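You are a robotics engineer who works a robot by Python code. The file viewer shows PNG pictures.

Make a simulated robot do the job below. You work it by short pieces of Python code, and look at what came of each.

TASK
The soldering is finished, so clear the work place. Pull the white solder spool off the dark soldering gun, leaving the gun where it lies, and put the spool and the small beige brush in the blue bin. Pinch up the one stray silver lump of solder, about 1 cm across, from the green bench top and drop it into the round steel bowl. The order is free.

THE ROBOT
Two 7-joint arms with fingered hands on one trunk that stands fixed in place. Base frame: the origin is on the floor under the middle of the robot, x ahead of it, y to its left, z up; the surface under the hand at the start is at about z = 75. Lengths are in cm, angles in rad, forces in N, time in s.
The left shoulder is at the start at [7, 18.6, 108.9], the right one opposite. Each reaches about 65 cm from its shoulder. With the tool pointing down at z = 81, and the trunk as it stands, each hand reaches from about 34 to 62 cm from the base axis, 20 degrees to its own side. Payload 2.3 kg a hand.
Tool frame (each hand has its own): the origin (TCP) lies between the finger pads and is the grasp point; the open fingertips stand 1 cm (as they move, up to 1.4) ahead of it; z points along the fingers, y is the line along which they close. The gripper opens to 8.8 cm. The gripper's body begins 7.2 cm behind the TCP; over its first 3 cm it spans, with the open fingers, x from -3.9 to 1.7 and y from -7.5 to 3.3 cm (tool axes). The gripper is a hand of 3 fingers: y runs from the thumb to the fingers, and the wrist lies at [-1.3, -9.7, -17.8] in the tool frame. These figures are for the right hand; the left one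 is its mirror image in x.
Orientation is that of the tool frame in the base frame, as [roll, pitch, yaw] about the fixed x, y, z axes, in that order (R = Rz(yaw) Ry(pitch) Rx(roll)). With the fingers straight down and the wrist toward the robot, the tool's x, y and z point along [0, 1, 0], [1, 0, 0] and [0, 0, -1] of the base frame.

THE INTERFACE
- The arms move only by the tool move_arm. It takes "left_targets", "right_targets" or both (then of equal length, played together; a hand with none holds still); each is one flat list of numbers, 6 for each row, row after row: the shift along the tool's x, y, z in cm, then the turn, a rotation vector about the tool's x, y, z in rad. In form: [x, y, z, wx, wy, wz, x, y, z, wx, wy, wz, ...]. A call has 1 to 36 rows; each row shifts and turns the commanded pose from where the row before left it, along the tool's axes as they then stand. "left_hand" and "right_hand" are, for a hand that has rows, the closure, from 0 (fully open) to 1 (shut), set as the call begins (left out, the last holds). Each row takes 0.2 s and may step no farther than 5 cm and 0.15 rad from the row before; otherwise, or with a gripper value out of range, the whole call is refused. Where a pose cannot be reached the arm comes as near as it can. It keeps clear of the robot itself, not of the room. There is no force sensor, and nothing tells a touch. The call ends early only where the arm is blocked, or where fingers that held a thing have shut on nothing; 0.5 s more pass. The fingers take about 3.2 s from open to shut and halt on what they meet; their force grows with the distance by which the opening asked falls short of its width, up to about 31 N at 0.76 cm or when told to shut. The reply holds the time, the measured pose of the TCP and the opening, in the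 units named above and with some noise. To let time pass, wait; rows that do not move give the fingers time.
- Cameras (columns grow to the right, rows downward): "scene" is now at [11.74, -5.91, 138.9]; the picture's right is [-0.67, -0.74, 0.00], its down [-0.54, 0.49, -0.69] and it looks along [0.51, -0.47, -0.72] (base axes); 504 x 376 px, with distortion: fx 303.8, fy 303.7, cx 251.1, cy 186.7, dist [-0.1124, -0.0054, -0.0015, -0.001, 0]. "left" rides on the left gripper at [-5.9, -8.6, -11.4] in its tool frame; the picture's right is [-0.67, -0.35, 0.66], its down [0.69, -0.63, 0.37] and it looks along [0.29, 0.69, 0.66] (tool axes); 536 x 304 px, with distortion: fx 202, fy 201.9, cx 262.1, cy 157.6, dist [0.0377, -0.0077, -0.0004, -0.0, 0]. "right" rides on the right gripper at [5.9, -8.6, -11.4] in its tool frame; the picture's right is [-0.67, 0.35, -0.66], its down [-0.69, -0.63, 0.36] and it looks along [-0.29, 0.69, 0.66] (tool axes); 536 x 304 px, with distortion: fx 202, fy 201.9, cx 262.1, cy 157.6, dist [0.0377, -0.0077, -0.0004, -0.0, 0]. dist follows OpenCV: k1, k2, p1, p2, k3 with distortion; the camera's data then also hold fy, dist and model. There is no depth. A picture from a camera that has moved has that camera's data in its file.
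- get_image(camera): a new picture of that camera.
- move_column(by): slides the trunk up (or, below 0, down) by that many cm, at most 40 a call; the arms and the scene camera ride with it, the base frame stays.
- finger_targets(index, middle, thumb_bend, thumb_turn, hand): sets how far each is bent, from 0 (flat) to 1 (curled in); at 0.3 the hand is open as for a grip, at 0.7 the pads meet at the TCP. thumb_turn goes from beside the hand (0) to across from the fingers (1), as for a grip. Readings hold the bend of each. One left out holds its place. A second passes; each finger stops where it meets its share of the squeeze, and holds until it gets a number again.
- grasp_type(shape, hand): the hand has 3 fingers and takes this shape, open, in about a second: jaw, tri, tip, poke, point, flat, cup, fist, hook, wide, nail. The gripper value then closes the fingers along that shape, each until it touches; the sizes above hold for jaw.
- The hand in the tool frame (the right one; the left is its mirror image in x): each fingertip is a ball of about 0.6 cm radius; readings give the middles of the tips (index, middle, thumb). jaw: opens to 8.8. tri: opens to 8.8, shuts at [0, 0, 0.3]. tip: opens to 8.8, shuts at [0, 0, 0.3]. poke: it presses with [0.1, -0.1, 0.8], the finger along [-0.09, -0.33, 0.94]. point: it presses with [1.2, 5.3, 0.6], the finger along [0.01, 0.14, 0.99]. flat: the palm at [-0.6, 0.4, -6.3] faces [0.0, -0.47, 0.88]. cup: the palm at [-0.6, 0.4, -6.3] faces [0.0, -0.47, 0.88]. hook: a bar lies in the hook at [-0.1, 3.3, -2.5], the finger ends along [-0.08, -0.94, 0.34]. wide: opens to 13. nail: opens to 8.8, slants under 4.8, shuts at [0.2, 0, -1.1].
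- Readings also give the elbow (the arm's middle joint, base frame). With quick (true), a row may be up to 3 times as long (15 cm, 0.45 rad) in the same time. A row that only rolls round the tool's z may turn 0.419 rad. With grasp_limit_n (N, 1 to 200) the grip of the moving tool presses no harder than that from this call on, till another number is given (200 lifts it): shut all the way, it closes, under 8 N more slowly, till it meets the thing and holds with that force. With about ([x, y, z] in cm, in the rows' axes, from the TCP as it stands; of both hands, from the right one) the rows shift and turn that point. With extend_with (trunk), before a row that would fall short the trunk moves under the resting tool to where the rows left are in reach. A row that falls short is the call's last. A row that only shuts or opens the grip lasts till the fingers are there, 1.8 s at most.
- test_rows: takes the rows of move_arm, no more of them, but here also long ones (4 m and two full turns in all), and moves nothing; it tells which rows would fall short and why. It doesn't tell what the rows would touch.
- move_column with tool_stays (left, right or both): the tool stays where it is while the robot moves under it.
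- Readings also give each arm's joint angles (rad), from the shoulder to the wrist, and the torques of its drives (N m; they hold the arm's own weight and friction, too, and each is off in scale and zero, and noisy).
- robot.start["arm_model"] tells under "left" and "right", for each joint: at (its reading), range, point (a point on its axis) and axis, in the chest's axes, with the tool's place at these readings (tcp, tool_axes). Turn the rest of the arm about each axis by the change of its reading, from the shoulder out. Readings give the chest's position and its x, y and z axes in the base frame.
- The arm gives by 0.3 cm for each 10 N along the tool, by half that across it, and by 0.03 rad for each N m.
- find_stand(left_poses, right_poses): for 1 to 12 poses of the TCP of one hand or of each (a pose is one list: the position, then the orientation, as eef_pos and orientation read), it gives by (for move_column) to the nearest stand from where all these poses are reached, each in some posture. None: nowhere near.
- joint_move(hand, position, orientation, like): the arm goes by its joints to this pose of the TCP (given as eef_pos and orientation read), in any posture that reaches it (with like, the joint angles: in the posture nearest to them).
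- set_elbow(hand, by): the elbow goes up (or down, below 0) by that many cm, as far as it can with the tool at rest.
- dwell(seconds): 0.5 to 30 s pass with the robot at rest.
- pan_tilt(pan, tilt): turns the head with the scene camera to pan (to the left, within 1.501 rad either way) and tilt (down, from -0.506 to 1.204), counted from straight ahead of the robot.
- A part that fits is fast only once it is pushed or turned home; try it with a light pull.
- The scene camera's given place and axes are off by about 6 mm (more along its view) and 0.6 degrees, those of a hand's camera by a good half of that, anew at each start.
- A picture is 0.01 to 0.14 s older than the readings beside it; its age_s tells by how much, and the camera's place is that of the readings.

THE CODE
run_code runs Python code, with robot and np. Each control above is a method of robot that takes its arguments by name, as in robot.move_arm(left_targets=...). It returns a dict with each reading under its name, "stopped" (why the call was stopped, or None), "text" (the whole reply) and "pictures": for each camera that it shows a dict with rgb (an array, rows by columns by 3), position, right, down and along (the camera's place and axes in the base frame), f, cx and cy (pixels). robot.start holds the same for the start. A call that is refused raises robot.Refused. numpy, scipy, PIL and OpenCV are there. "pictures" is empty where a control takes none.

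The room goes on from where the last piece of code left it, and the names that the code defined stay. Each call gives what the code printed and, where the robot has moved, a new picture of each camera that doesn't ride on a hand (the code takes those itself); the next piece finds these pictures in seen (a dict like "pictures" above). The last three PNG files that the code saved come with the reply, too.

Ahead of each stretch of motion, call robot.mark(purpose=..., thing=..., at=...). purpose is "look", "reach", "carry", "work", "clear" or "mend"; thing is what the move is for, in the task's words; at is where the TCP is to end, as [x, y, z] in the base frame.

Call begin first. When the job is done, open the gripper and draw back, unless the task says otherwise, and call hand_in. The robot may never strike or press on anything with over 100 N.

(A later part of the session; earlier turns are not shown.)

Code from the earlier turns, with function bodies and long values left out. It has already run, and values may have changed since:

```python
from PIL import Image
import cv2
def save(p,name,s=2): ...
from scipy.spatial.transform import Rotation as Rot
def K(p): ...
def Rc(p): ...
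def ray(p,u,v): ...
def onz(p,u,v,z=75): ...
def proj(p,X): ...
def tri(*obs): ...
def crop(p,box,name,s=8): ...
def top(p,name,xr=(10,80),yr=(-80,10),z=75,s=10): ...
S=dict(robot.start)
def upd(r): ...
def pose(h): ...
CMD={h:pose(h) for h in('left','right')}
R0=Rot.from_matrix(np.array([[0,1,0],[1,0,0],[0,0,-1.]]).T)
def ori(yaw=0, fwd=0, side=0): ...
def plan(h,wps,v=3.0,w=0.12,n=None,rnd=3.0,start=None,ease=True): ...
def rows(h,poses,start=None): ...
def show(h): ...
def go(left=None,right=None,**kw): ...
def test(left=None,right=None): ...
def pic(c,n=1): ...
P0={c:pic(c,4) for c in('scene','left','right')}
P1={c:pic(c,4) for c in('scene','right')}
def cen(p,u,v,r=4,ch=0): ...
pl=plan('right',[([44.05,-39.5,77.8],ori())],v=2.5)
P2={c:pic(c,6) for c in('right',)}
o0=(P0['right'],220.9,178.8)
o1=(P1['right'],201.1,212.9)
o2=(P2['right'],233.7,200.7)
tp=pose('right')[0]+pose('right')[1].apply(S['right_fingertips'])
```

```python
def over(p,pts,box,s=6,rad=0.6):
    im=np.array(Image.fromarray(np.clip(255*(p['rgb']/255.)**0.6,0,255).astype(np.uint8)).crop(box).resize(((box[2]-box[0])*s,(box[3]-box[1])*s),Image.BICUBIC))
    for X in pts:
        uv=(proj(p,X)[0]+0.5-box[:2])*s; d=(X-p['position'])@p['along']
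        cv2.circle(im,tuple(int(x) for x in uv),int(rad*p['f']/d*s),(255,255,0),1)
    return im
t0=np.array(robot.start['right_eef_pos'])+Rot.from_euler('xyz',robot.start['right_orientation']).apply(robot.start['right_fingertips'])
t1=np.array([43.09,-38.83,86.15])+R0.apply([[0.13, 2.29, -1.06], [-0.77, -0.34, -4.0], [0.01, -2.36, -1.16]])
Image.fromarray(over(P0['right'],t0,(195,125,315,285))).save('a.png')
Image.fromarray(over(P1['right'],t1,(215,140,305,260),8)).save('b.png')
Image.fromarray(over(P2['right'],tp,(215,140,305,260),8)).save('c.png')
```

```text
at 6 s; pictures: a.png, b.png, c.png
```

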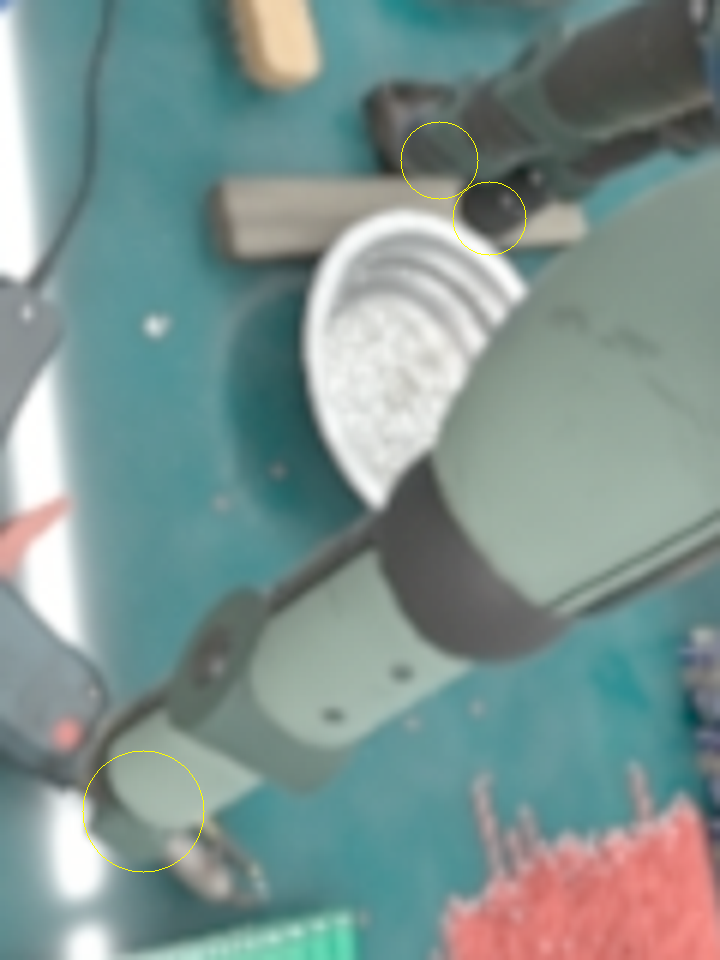

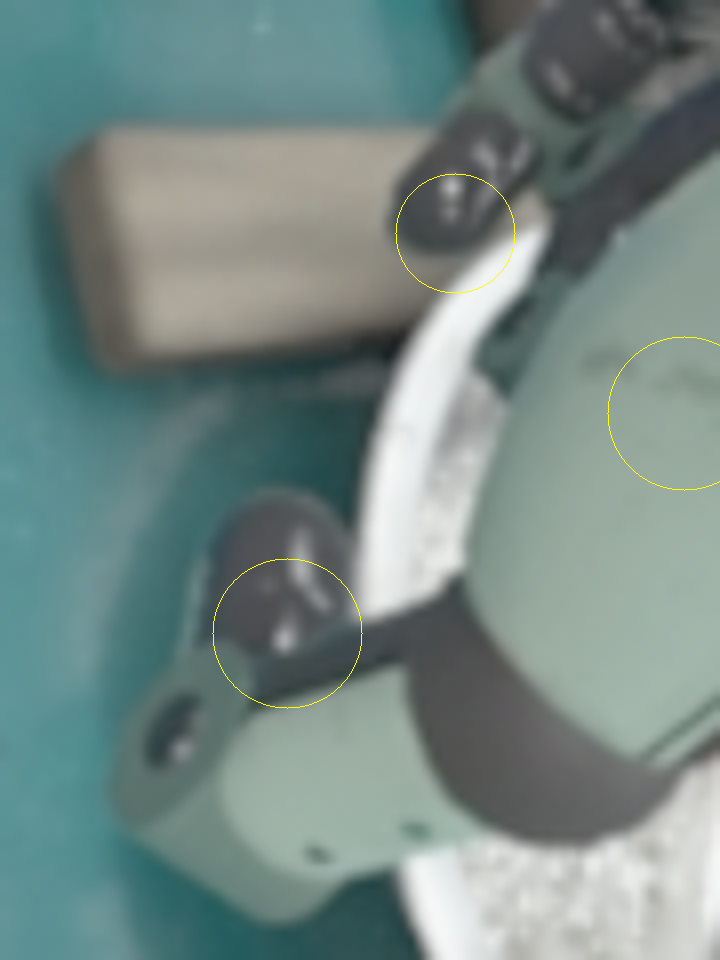

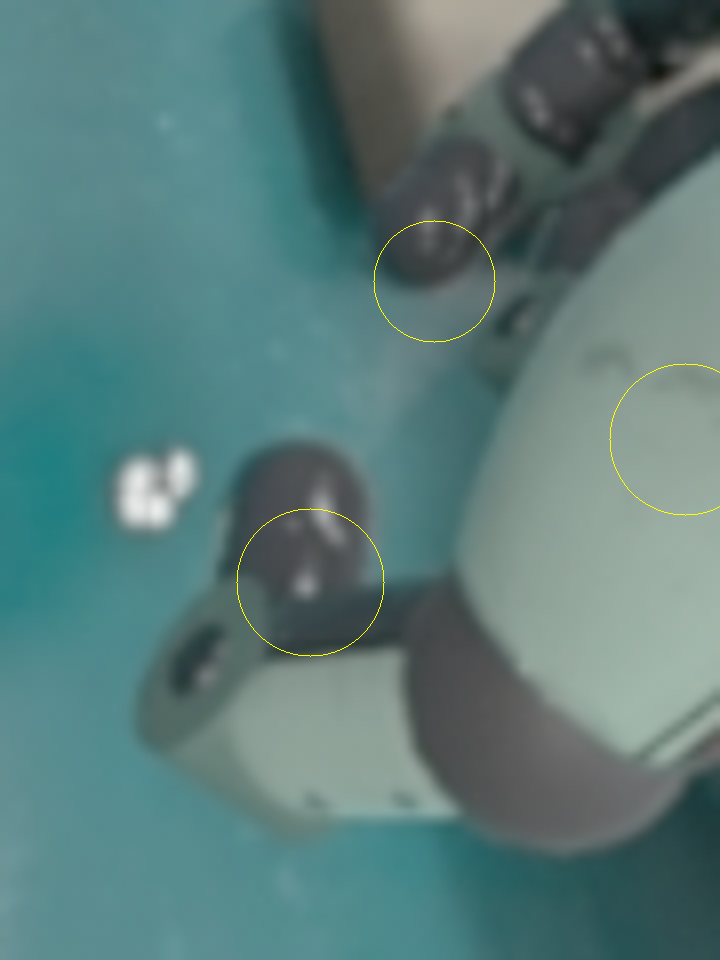

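```python
def corr(p):
    q=dict(p); q['position']=p['position']+0.42*p['down']+0.07*p['right']; return q
robot.mark(purpose='reach',thing='stray silver lump of solder',at=[44.1,-39.85,74.4])
pl=[(np.array(p),ori()) for p in([44.08,-39.7,77.0],[44.1,-39.82,76.1],[44.1,-39.85,75.3],[44.1,-39.85,74.8])]
r=go(right=pl)
P3=pic('right',6)
tp=pose('right')[0]+pose('right')[1].apply(S['right_fingertips']); print(tp)
Image.fromarray(over(corr(P3),tp,(215,140,305,260),8)).save('c.png')
```

```text
right pos [ 44.06 -39.7   74.86] cmd [ 44.1  -39.85  74.8 ] rot err [0.003, 0.001, 0.001] open 2.3 tips [[0.17, 1.84, -0.95], [-0.84, -0.29, -3.87], [0.16, -1.78, -1.21]] 
  q [1.588, 0.278, -0.71, 1.251, -1.042, 0.85, 1.134] tau [4.88, 0.11, -2.22, -1.68, 0.26, 0.28, 0.09] elbow [28.59, -26.43, 107.39] bend [0.7, 0.93, 0.5, 1.0] chest [0.57, -0.35, 108.91]
stopped: None t 7.3
[[ 45.9  -39.53  75.81]
 [ 43.78 -40.54  78.73]
 [ 42.28 -39.54  76.07]]
at 7 s; pictures: scene, c.png
```

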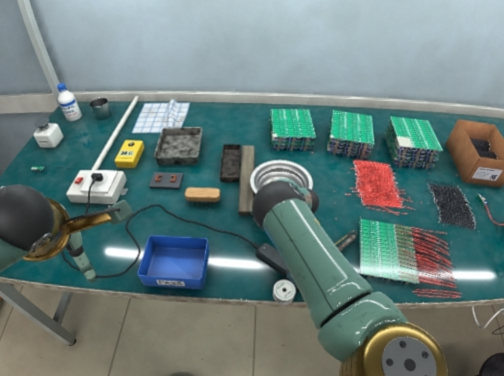

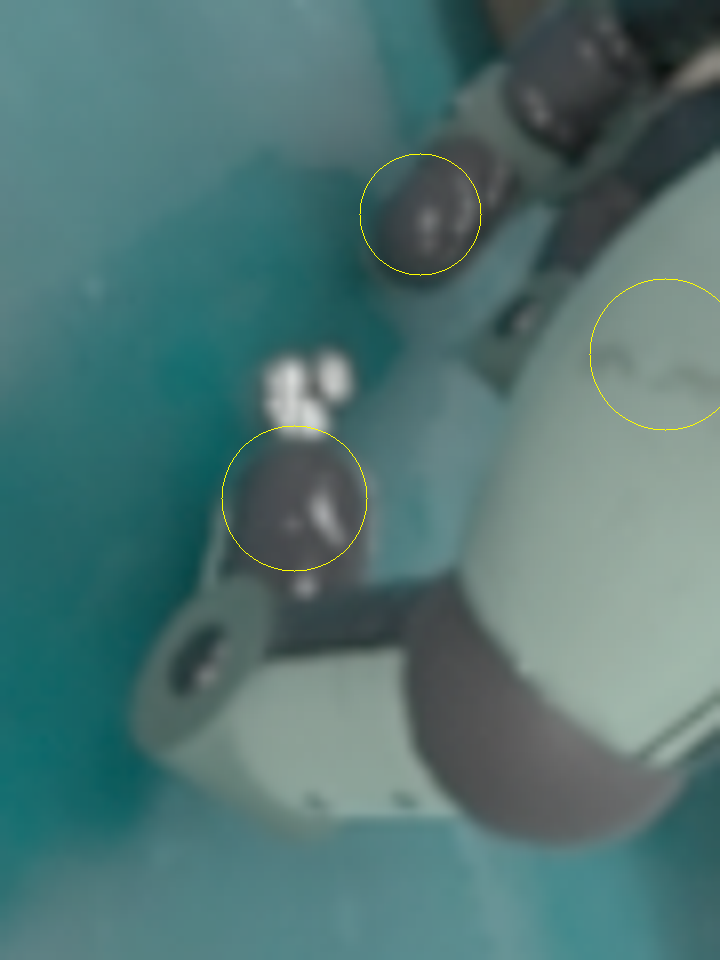

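```python
ob=[(corr(o[0]),o[1],o[2]) for o in(o0,o1,o2,(P3,252.9,189))]
print(tri(*ob),tri(*ob[1:]),onz(*ob[3],75.1))
pl=[(np.array(p),ori()) for p in([44.1,-39.87,74.5],[44.1,-39.88,74.3])]
r=go(right=pl)
P4=pic('right',6)
tp=pose('right')[0]+pose('right')[1].apply(S['right_fingertips']); print(tp)
Image.fromarray(over(corr(P4),tp,(215,140,305,260),8)).save('c.png')
```

```text
(array([ 44.28, -39.86,  74.66]), [0.04, 0.04, 0.02, 0.07]) (array([ 44.29, -39.86,  74.63]), [0.04, 0.03, 0.07]) [ 43.88 -39.69  75.1 ]
right pos [ 44.1  -39.8   74.44] cmd [ 44.1  -39.88  74.3 ] rot err [-0.001, 0.002, -0.0] open 2.36 tips [[0.16, 1.63, -1.11], [-0.84, -0.29, -3.87], [0.16, -1.78, -1.21]] 
  q [1.571, 0.284, -0.703, 1.225, -1.038, 0.845, 1.14] tau [3.44, -0.01, -1.15, -1.32, -0.06, 0.04, 0.06] elbow [28.51, -26.67, 107.22] bend [0.71, 0.93, 0.5, 1.0] chest [0.43, -0.21, 108.81]
stopped: None t 8.1
[[ 45.73 -39.64  75.55]
 [ 43.81 -40.65  78.31]
 [ 42.32 -39.64  75.65]]
at 8 s; pictures: scene, c.png
```

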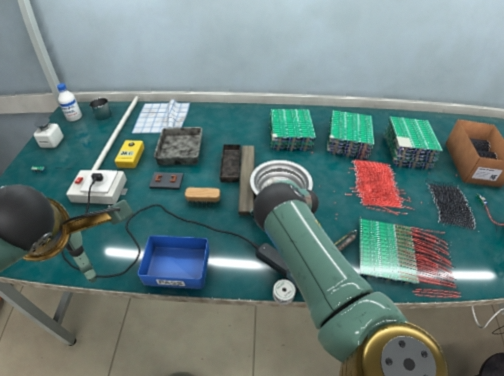

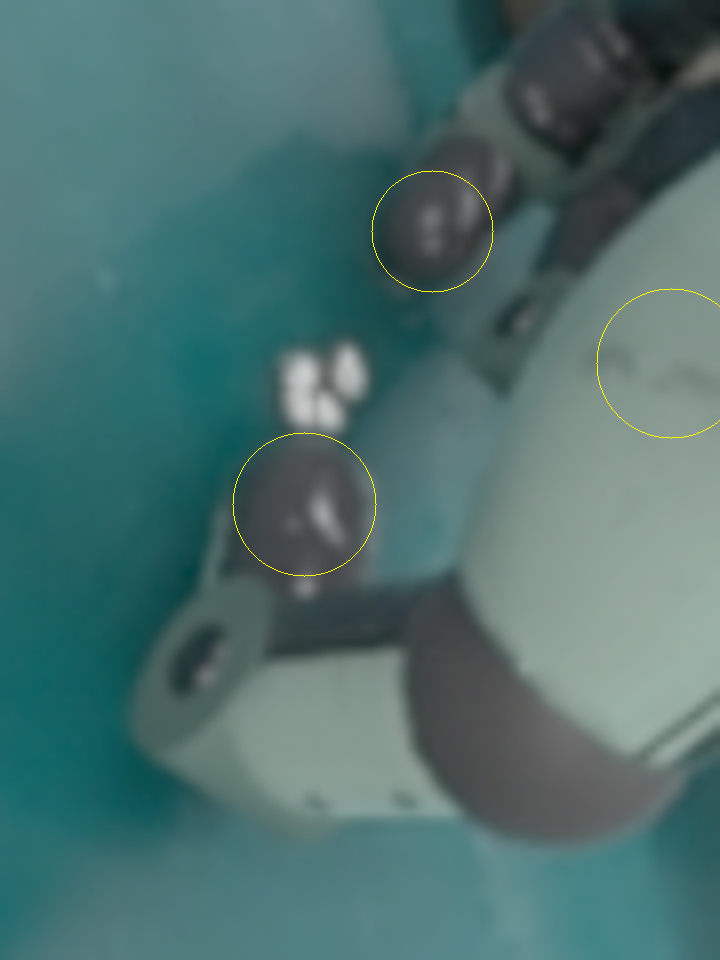

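```python
r=go(right=[CMD['right']],right_hand=1.0,grasp_limit_n=5)
P5=pic('right',4)
tp=pose('right')[0]+pose('right')[1].apply(S['right_fingertips']); print(tp)
Image.fromarray(over(corr(P5),tp,(215,140,305,260),8)).save('c.png')
Ps=pic('scene',6); crop(Ps,(170,130,340,250),'a.png',6); crop(P1['right'],(240,150,360,304),'b.png',6)
```

```text
right pos [ 44.11 -39.8   74.47] cmd [ 44.1  -39.88  74.3 ] rot err [-0.001, 0.002, -0.0] open 0.56 tips [[0.23, 0.72, -1.04], [-0.67, -0.35, -4.52], [0.22, -1.07, -1.2]] 
  q [1.571, 0.284, -0.703, 1.225, -1.042, 0.845, 1.141] tau [3.16, -0.07, -1.41, -0.8, -0.24, -0.04, 0.04] elbow [28.51, -26.67, 107.22] bend [0.74, 0.97, 0.5, 1.0] chest [0.43, -0.18, 108.8]
stopped: None t 10.0
[[ 44.83 -39.57  75.51]
 [ 43.76 -40.48  78.99]
 [ 43.04 -39.58  75.67]]
at 10 s; pictures: scene, c.png, a.png, b.png
```

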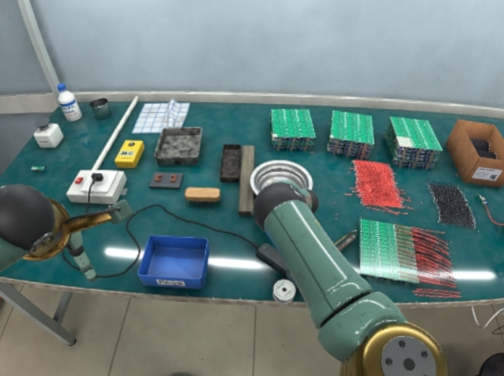

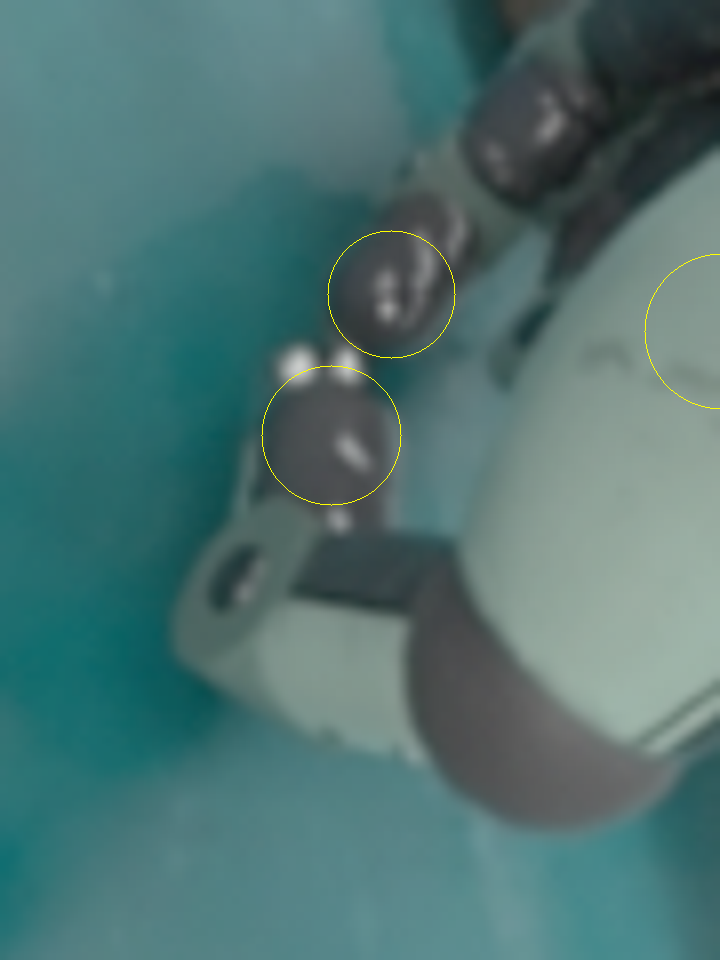

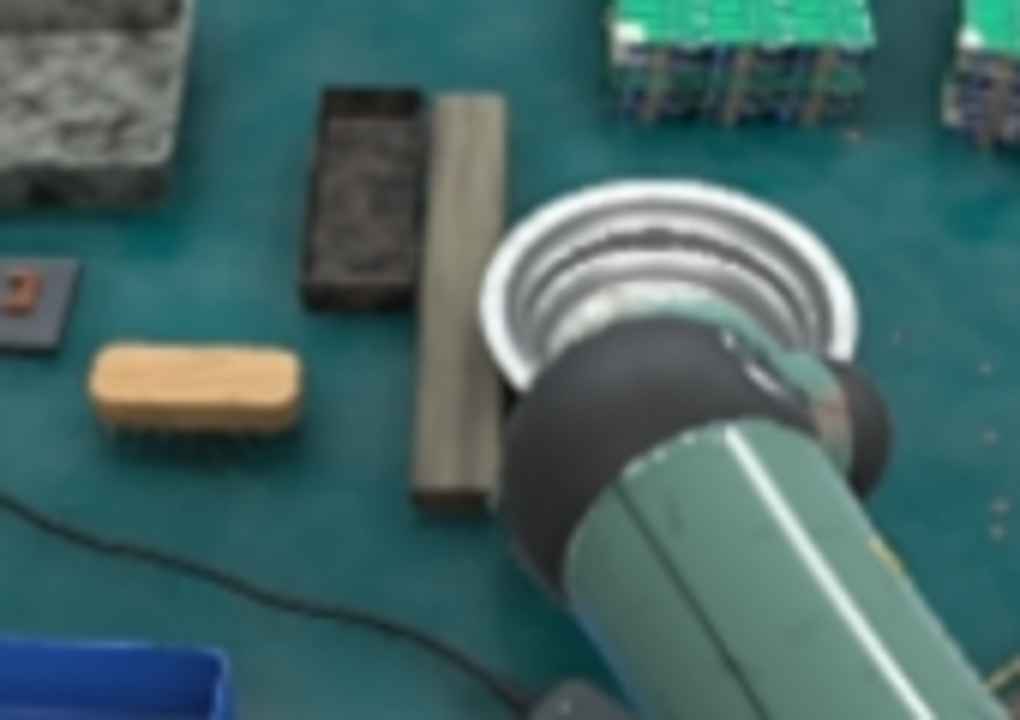

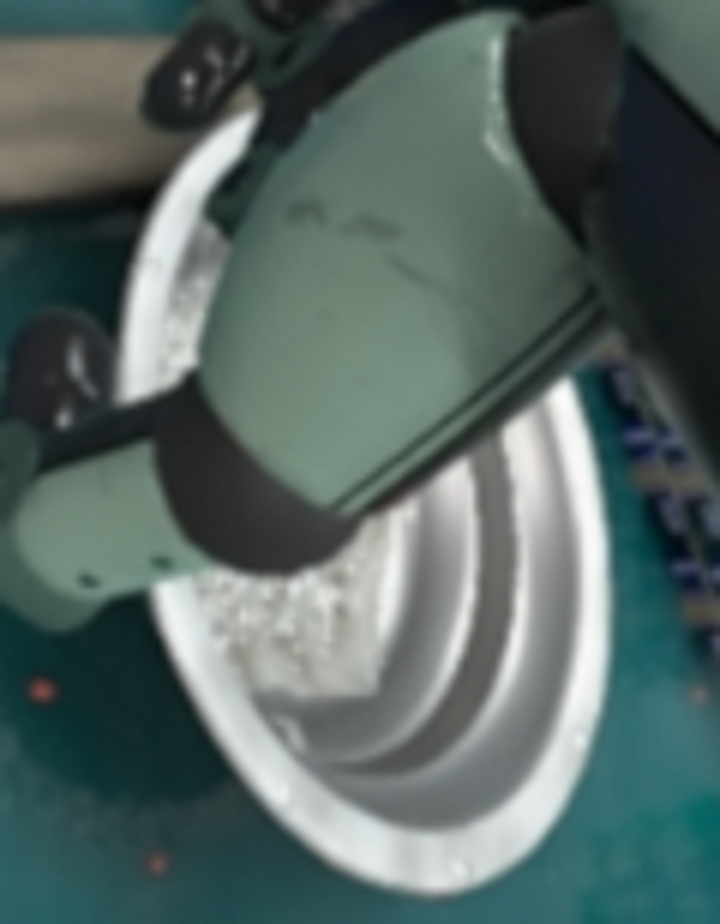

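```python
from scipy.optimize import least_squares
obs=[(Ps,170+u/6-.5,130+v/6-.5) for u,v in[(480,310),(510,235),(580,192),(660,180),(760,198),(830,252),(858,320),(505,372)]]+[(corr(P1['right']),240+u/6-.5,150+v/6-.5) for u,v in[(165,180),(120,320),(155,600),(250,785),(430,895),(560,810),(610,630),(595,450)]]
def f(x): return [np.linalg.norm(onz(*o,x[2])[:2]-x[:2])-x[3] for o in obs]
s=least_squares(f,[49,-51,81,8]); print('bowl',s.x,np.abs(s.fun).max()); BOWL=s.x
robot.mark(purpose='carry',thing='stray silver lump of solder',at=[float(BOWL[0]),float(BOWL[1]),80])
p=CMD['right'][0]
pl=[(p+[0,0,0.8*i],ori()) for i in range(1,6)]
r=go(right=pl)
P6=pic('right',4); save(P6,'a.png'); crop(P6,(215,140,305,260),'c.png',8)
```

```text
bowl [ 49.92 -51.7   79.68   8.44] 0.4141025672210361
right pos [ 44.03 -39.87  77.32] cmd [ 44.03 -39.87  77.32] rot err [0.0, 0.0, 0.0] open 0.0 tips [[0.25, 0.38, -1.01], [-0.74, -0.25, -4.02], [0.17, -0.62, -1.16]] 
  q [1.677, 0.257, -0.747, 1.33, -1.087, 0.873, 1.148] tau [4.81, -0.11, -2.32, -2.02, 0.27, 0.26, 0.07] elbow [28.68, -26.06, 109.31] bend [0.75, 0.93, 0.55, 1.0] chest [0.61, -0.39, 108.85]
stopped: stopped in row 4 (right hand): the held thing left the tool; the commanded pose is now the measured one t 11.1
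at 11 s; pictures: scene, a.png, c.png
```

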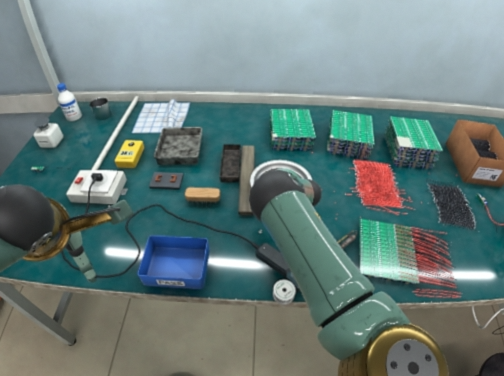

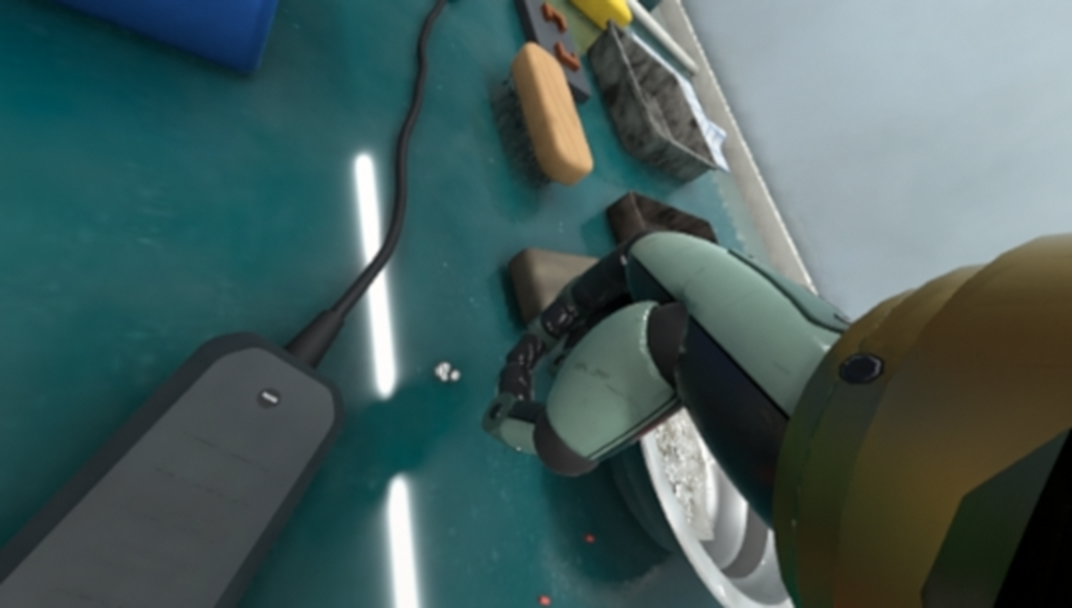

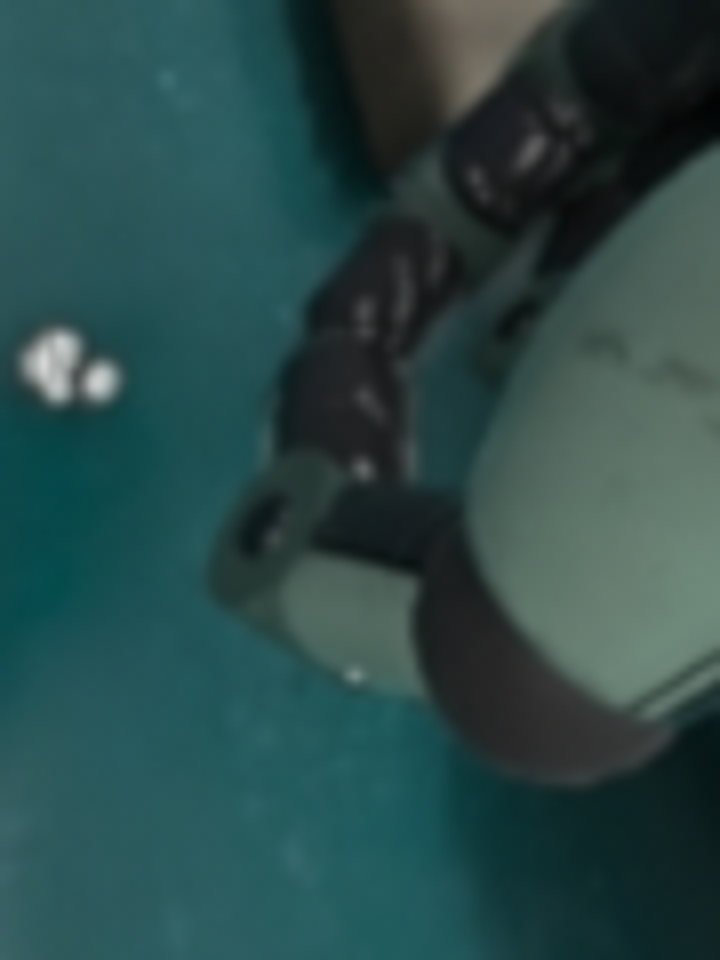

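```python
P6=pic('right',12)
def gam(p,g=0.6):
    q=dict(p); q['rgb']=np.clip(255*(p['rgb']/255.)**g,0,255).astype(np.uint8); return q
top(corr(P6),'a.png',xr=(42,46.01),yr=(-41,-36.99),z=75.3,s=200)
top(corr(P2['right']),'b.png',xr=(42,46.01),yr=(-41,-36.99),z=75.3,s=200)
tp=pose('right')[0]+pose('right')[1].apply(S['right_fingertips']); print(tp)
Image.fromarray(over(corr(P6),tp,(208,155,288,225),12,0.5)).save('c.png')
```

```text
[[ 44.41 -39.62  78.33]
 [ 43.79 -40.62  81.34]
 [ 43.41 -39.7   78.48]]
at 11 s; pictures: a.png, b.png, c.png
```

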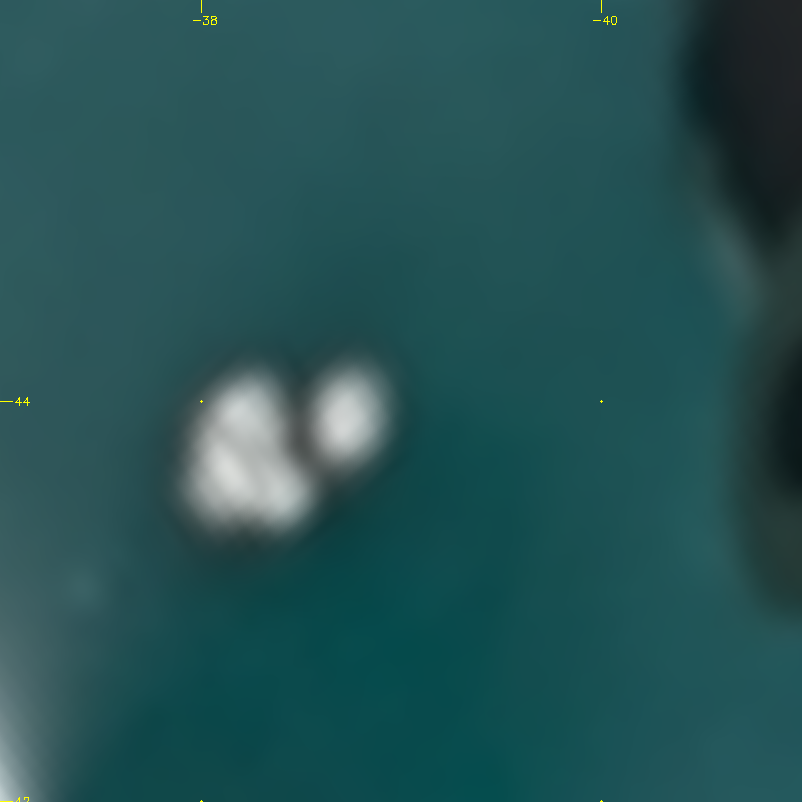

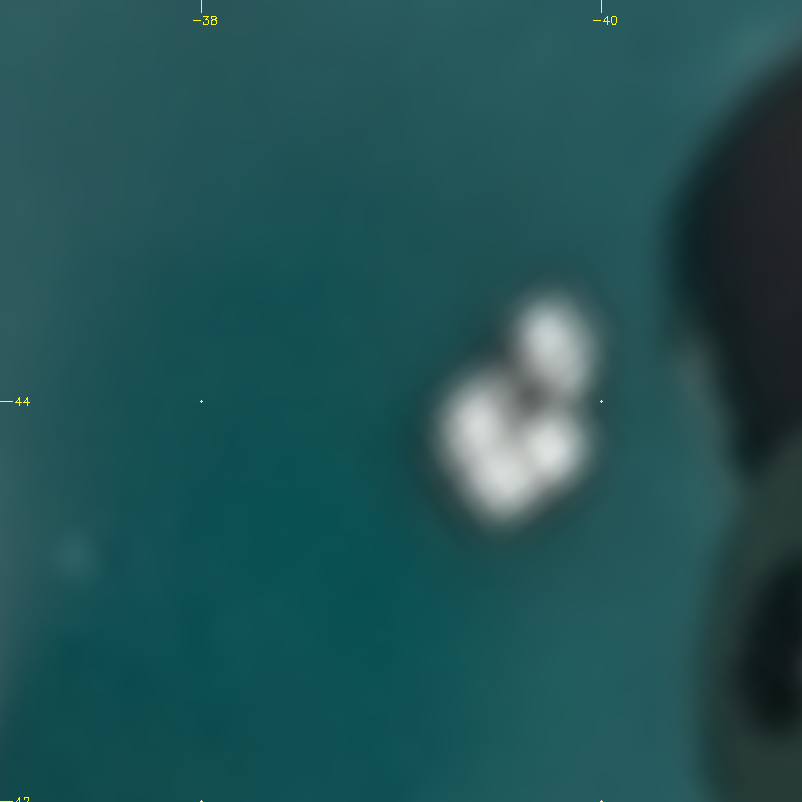

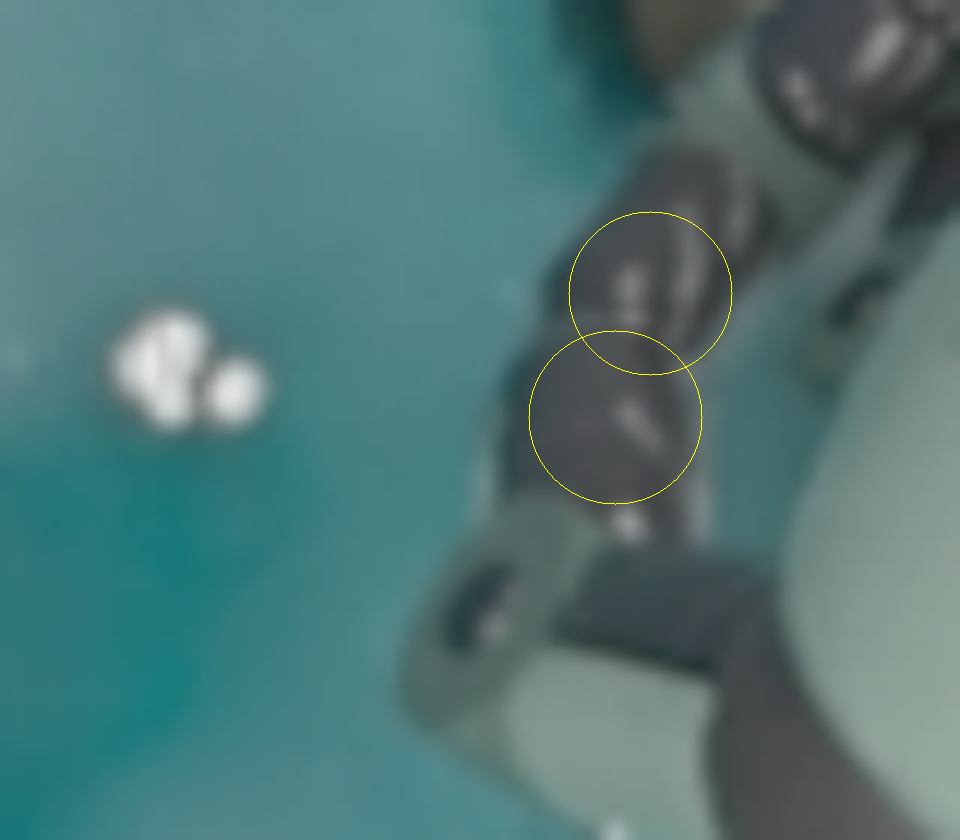

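```python
R=ori(22); L=np.array([43.78,-38.33,0]); T=L-R.apply([0.2,-0.1,0])
robot.mark(purpose='mend',thing='stray silver lump of solder',at=[float(T[0]),float(T[1]),74.25])
pl=plan('right',[(T+[0,0,76.6],R)],w=0.1)+[(T+[0,0,z],R) for z in(76.0,75.4,75.0)]
r=go(right=pl,right_hand=0.76)
P7=pic('right',8)
tp=pose('right')[0]+pose('right')[1].apply(S['right_fingertips']); print(tp)
top(corr(P7),'a.png',xr=(42,46.01),yr=(-41,-36.99),z=75.3,s=200)
Image.fromarray(over(corr(P7),tp,(215,155,295,225),12,0.5)).save('c.png')
```

```text
right pos [ 43.9  -38.52  74.89] cmd [ 43.95 -38.48  75.  ] rot err [0.003, 0.001, 0.002] open 2.13 tips [[0.17, 1.64, -1.08], [-0.74, -0.25, -4.02], [0.22, -1.67, -1.26]] 
  q [1.52, 0.349, -0.738, 1.051, -1.244, 1.054, 1.044] tau [4.82, -0.29, -1.52, -1.35, 0.44, 0.24, 0.0] elbow [27.73, -27.9, 105.99] bend [0.71, 0.93, 0.5, 1.0] chest [0.62, -0.41, 108.85]
stopped: None t 13.9
[[ 45.36 -37.75  75.97]
 [ 43.96 -39.3   78.91]
 [ 42.27 -38.94  76.15]]
at 14 s; pictures: scene, a.png, c.png
```

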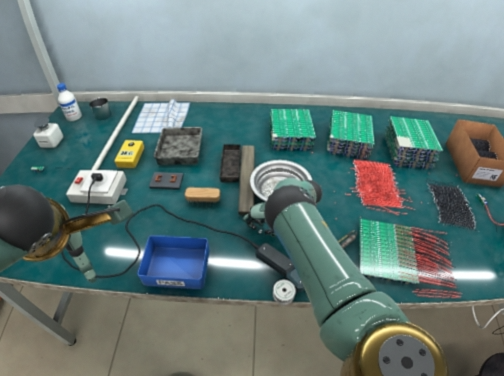

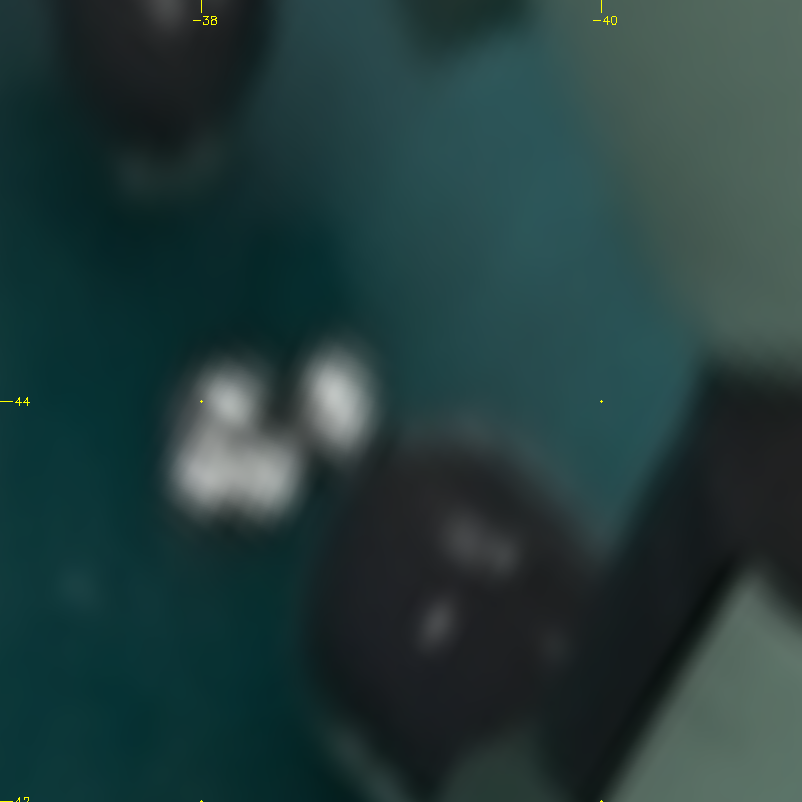

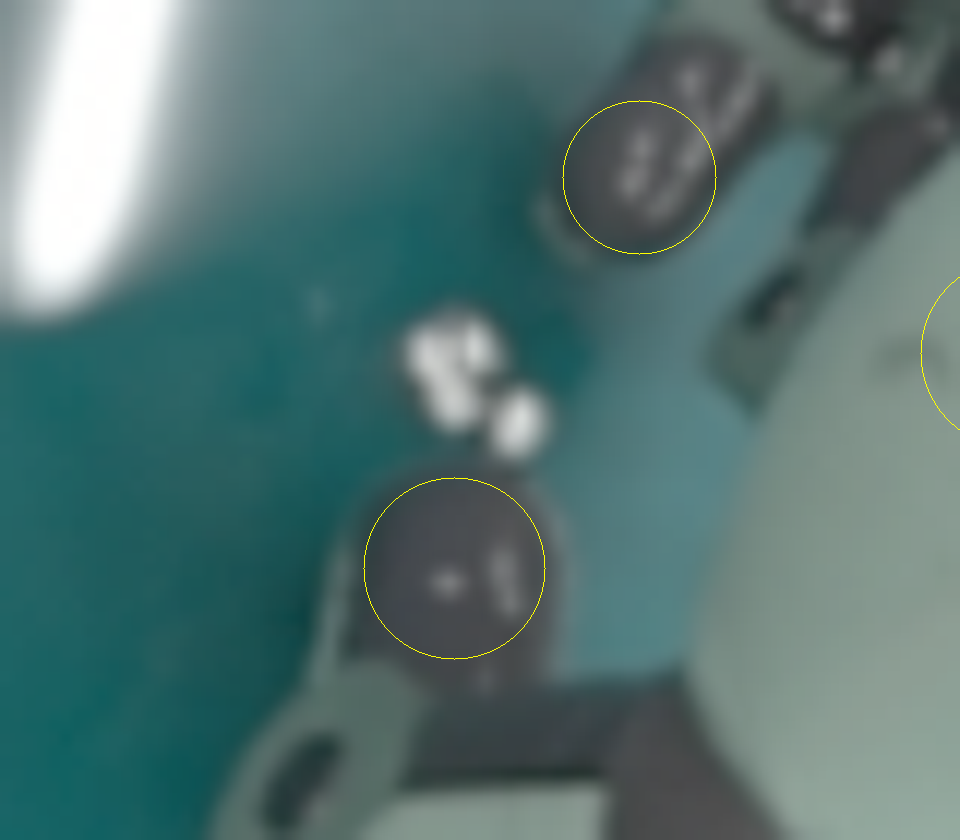

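```python
T=T+[0,0.06,0]
r=go(right=[(T+[0,0,z],R) for z in(74.55,74.25)])
r=go(right=[CMD['right']],right_hand=1.0,grasp_limit_n=5)
P8=pic('right',4)
tp=pose('right')[0]+pose('right')[1].apply(S['right_fingertips']); print(tp)
Image.fromarray(over(corr(P8),[],(215,155,295,225),12,0.5)).save('c.png')
```

```text
right pos [ 43.97 -38.1   74.41] cmd [ 43.95 -38.42  74.25] rot err [-0.001, 0.001, -0.0] open 2.2 tips [[0.21, 1.62, -1.12], [-0.74, -0.25, -4.02], [0.22, -1.67, -1.26]] 
  q [1.496, 0.354, -0.726, 1.019, -1.237, 1.047, 1.052] tau [1.62, 0.24, -1.35, 0.15, -0.96, -0.25, -0.01] elbow [27.56, -28.05, 105.45] bend [0.71, 0.93, 0.5, 1.0] chest [0.5, -0.26, 108.88]
stopped: None t 14.9
right pos [ 43.92 -38.1   74.4 ] cmd [ 43.95 -38.42  74.25] rot err [0.001, 0.001, -0.0] open 0.49 tips [[0.37, 0.41, -1.06], [-0.74, -0.31, -4.41], [0.18, -1.2, -1.22]] 
  q [1.494, 0.354, -0.726, 1.019, -1.239, 1.047, 1.052] tau [2.25, -0.02, -1.26, -0.49, -0.59, -0.25, 0.02] elbow [27.56, -28.05, 105.45] bend [0.76, 0.97, 0.5, 1.0] chest [0.49, -0.23, 108.88]
stopped: None t 16.8
[[ 44.16 -37.6   75.46]
 [ 43.91 -38.91  78.81]
 [ 42.74 -38.38  75.62]]
at 17 s; pictures: scene, c.png
```

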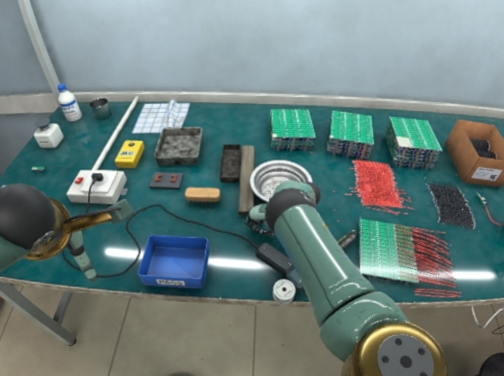

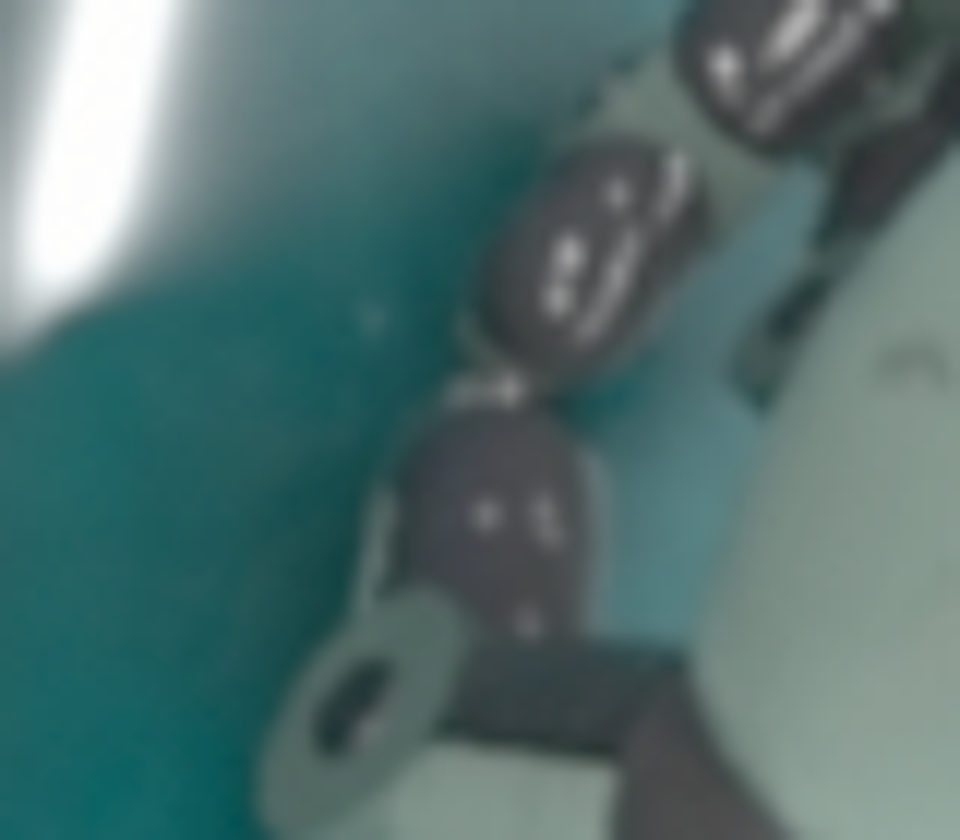

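```python
robot.mark(purpose='carry',thing='stray silver lump of solder',at=[float(BOWL[0]),float(BOWL[1]),80])
p=CMD['right'][0]
pl=[(p+[0,0,z],R) for z in(0.4,1.1,1.9,2.7,3.5,4.3)]
r=go(right=pl)
P9=pic('right',4); save(P9,'a.png'); Image.fromarray(over(corr(P9),[],(215,155,295,225),12,0.5)).save('c.png')
```

```text
right pos [ 43.78 -38.08  78.44] cmd [ 43.95 -38.42  78.55] rot err [0.004, 0.002, -0.001] open 0.21 tips [[0.3, 0.27, -1.04], [-0.73, -0.14, -4.73], [0.1, -1.1, -1.01]] 
  q [1.662, 0.302, -0.798, 1.199, -1.288, 1.098, 1.037] tau [4.12, -0.02, -1.73, -1.98, 0.39, 0.22, 0.06] elbow [28.29, -26.96, 109.17] bend [0.76, 0.99, 0.5, 1.0] chest [0.57, -0.21, 108.84]
stopped: None t 18.6
at 19 s; pictures: scene, a.png, c.png
```

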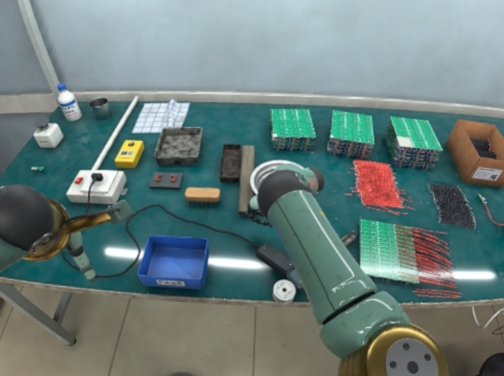

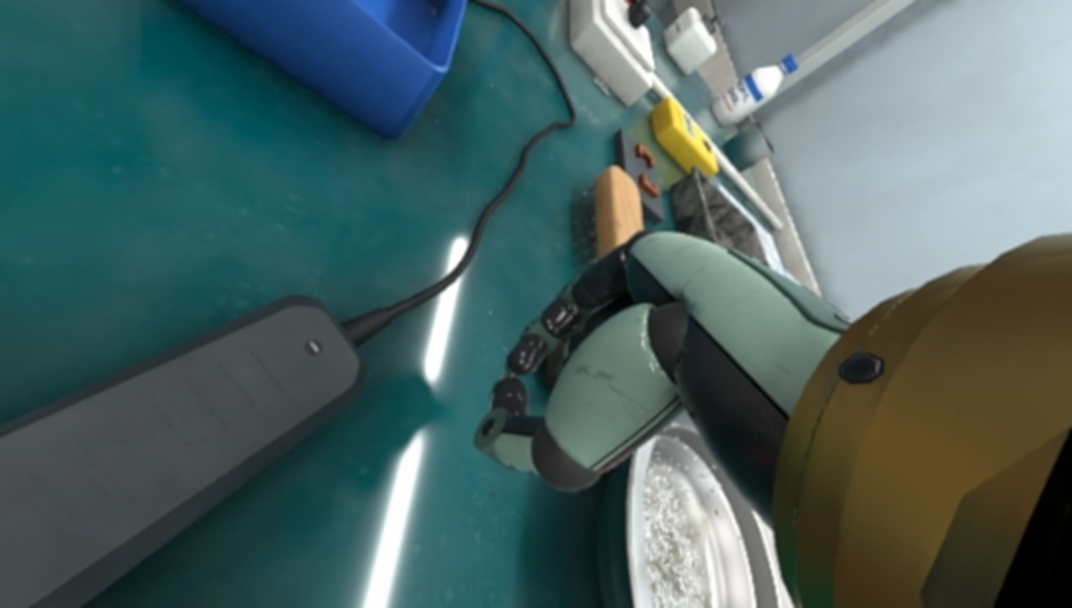

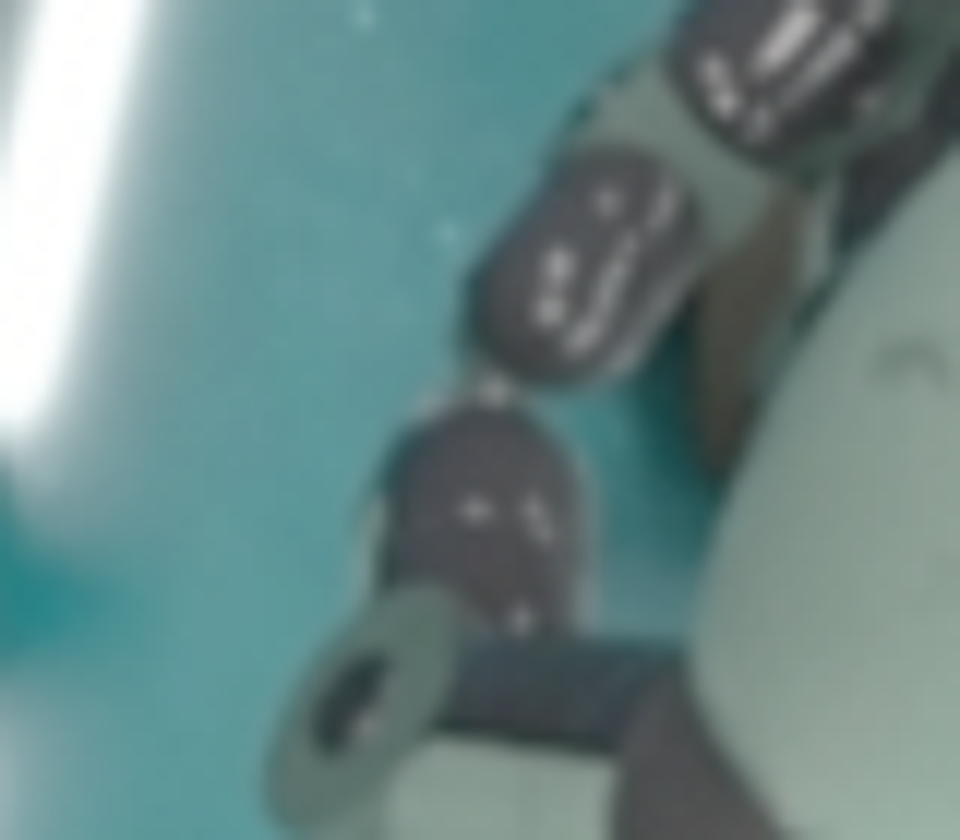

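```python
Rb=ori(-28,18)
robot.mark(purpose='carry',thing='stray silver lump of solder',at=[49,-50.5,79])
pl=plan('right',[([44.2,-39.5,82],ori(16,2)),([48.5,-49.3,82],ori(-23,16)),([49,-50.5,79],Rb)],v=1.6,w=0.09,rnd=1.5)
t=robot.test_rows(right_targets=rows('right',pl))['text']; print(len(pl),t)
if t.startswith('every row'):
    r=go(right=pl)
    P10=pic('right',6); save(P10,'a.png'); Image.fromarray(over(corr(P10),[],(215,155,295,225),12,0.5)).save('c.png')
```

```text
15 every row is in reach
right fingertips at the last pose, as now bent (base frame): [[49.1, -50.2, 80.1], [47.2, -50.3, 83.4], [47.8, -49.6, 79.6]]
right pos [ 48.98 -50.65  78.96] cmd [ 49.  -50.5  79. ] rot err [0.001, -0.001, -0.0] open 0.21 tips [[0.3, 0.27, -1.04], [-0.73, -0.14, -4.73], [0.1, -1.1, -1.01]] 
  q [1.524, 0.445, -0.654, 0.955, -0.609, 0.56, 1.147] tau [4.24, 0.29, -1.53, -2.7, 0.34, 0.3, 0.04] elbow [27.27, -29.69, 106.12] bend [0.76, 0.99, 0.5, 1.0] chest [0.57, -0.25, 108.84]
stopped: None t 22.0
at 22 s; pictures: scene, a.png, c.png
```

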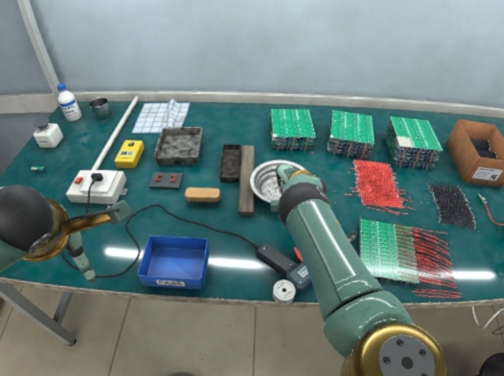

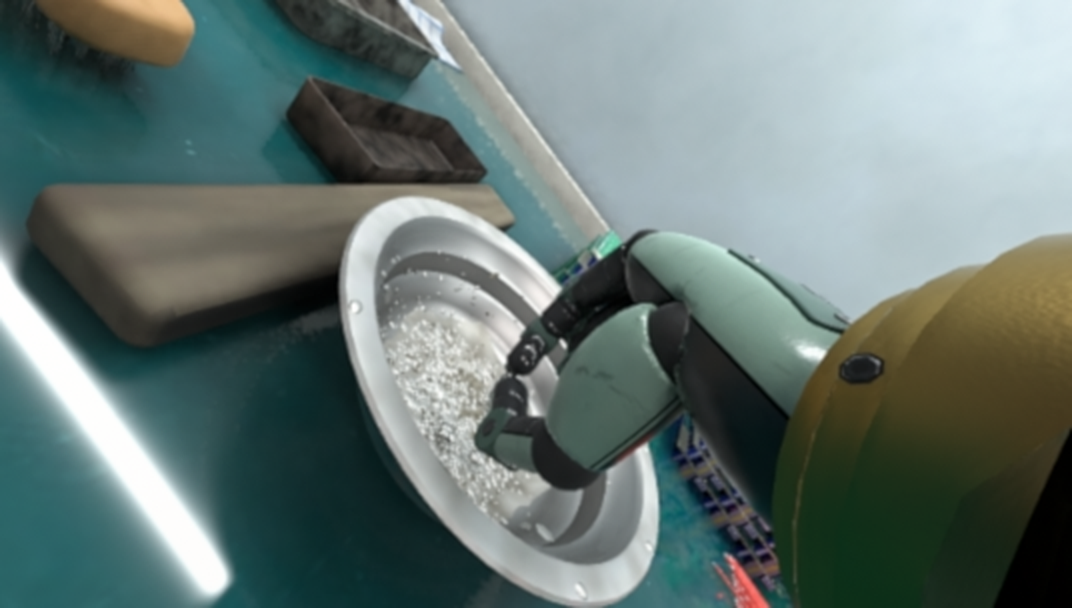

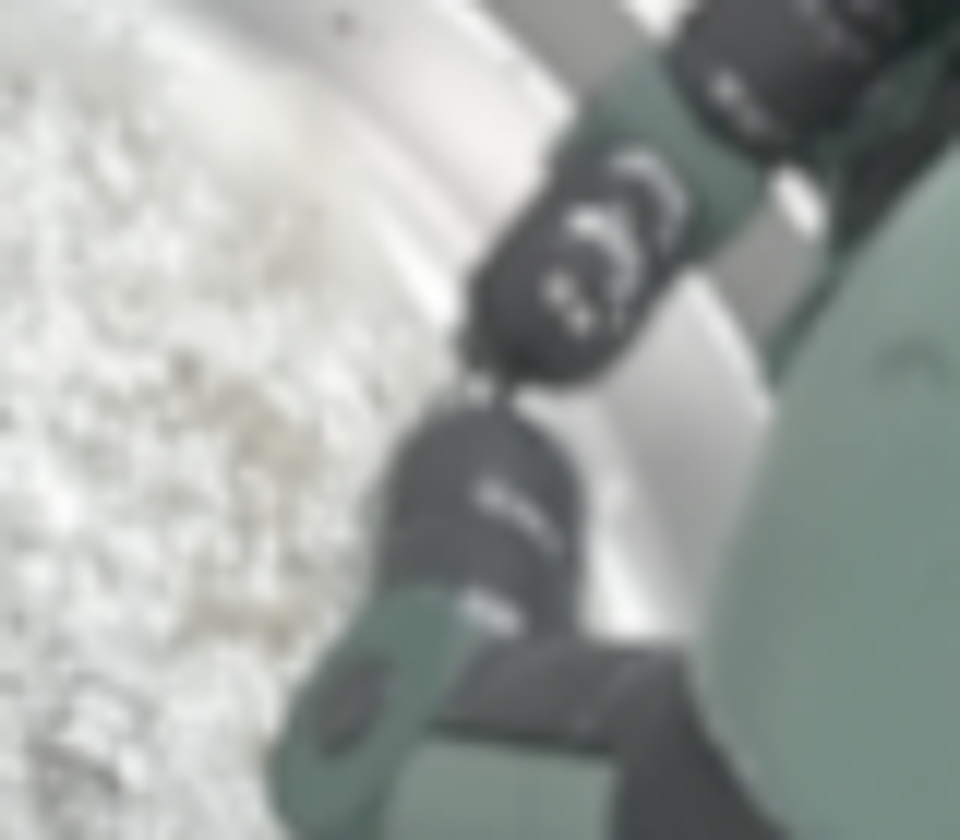

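```python
robot.mark(purpose='clear',thing='stray silver lump of solder',at=[49,-50.5,79])
r=go(right=[CMD['right']],right_hand=0.68)
P11=pic('right',6)
a=np.hstack([P10['rgb'][120:290,170:310],P11['rgb'][120:290,170:310]]); Image.fromarray(a).resize((1400,850),Image.BICUBIC).save('a.png')
top(corr(P1['right']),'b.png',xr=(52,70),yr=(-42,-24),z=78.8,s=40)
top(P0['left'],'c.png',xr=(52,70),yr=(-42,-24),z=78.8,s=40)
top(Ps,'d.png',xr=(52,70),yr=(-42,-24),z=78.8,s=40)
top(corr(P0['right']),'e.png',xr=(52,70),yr=(-42,-24),z=78.8,s=40)
g=lambda n:np.array(Image.open(n))
m=np.vstack([np.hstack([g('b.png'),g('c.png')]),np.hstack([g('d.png'),g('e.png')])])
import os
for n in 'bcde': os.remove(n+'.png')
Image.fromarray(m).save('m.png')
```

```text
right pos [ 48.99 -50.65  78.96] cmd [ 49.  -50.5  79. ] rot err [0.001, -0.001, -0.0] open 2.77 tips [[0.03, 2.01, -1.07], [-0.78, -0.35, -3.98], [0.02, -2.05, -1.1]] 
  q [1.524, 0.445, -0.654, 0.955, -0.611, 0.56, 1.147] tau [4.48, -0.03, -1.61, -2.14, 0.39, 0.22, 0.04] elbow [27.27, -29.69, 106.12] bend [0.69, 0.94, 0.5, 1.0] chest [0.57, -0.26, 108.84]
stopped: None t 23.2
at 23 s; pictures: scene, a.png, m.png
```

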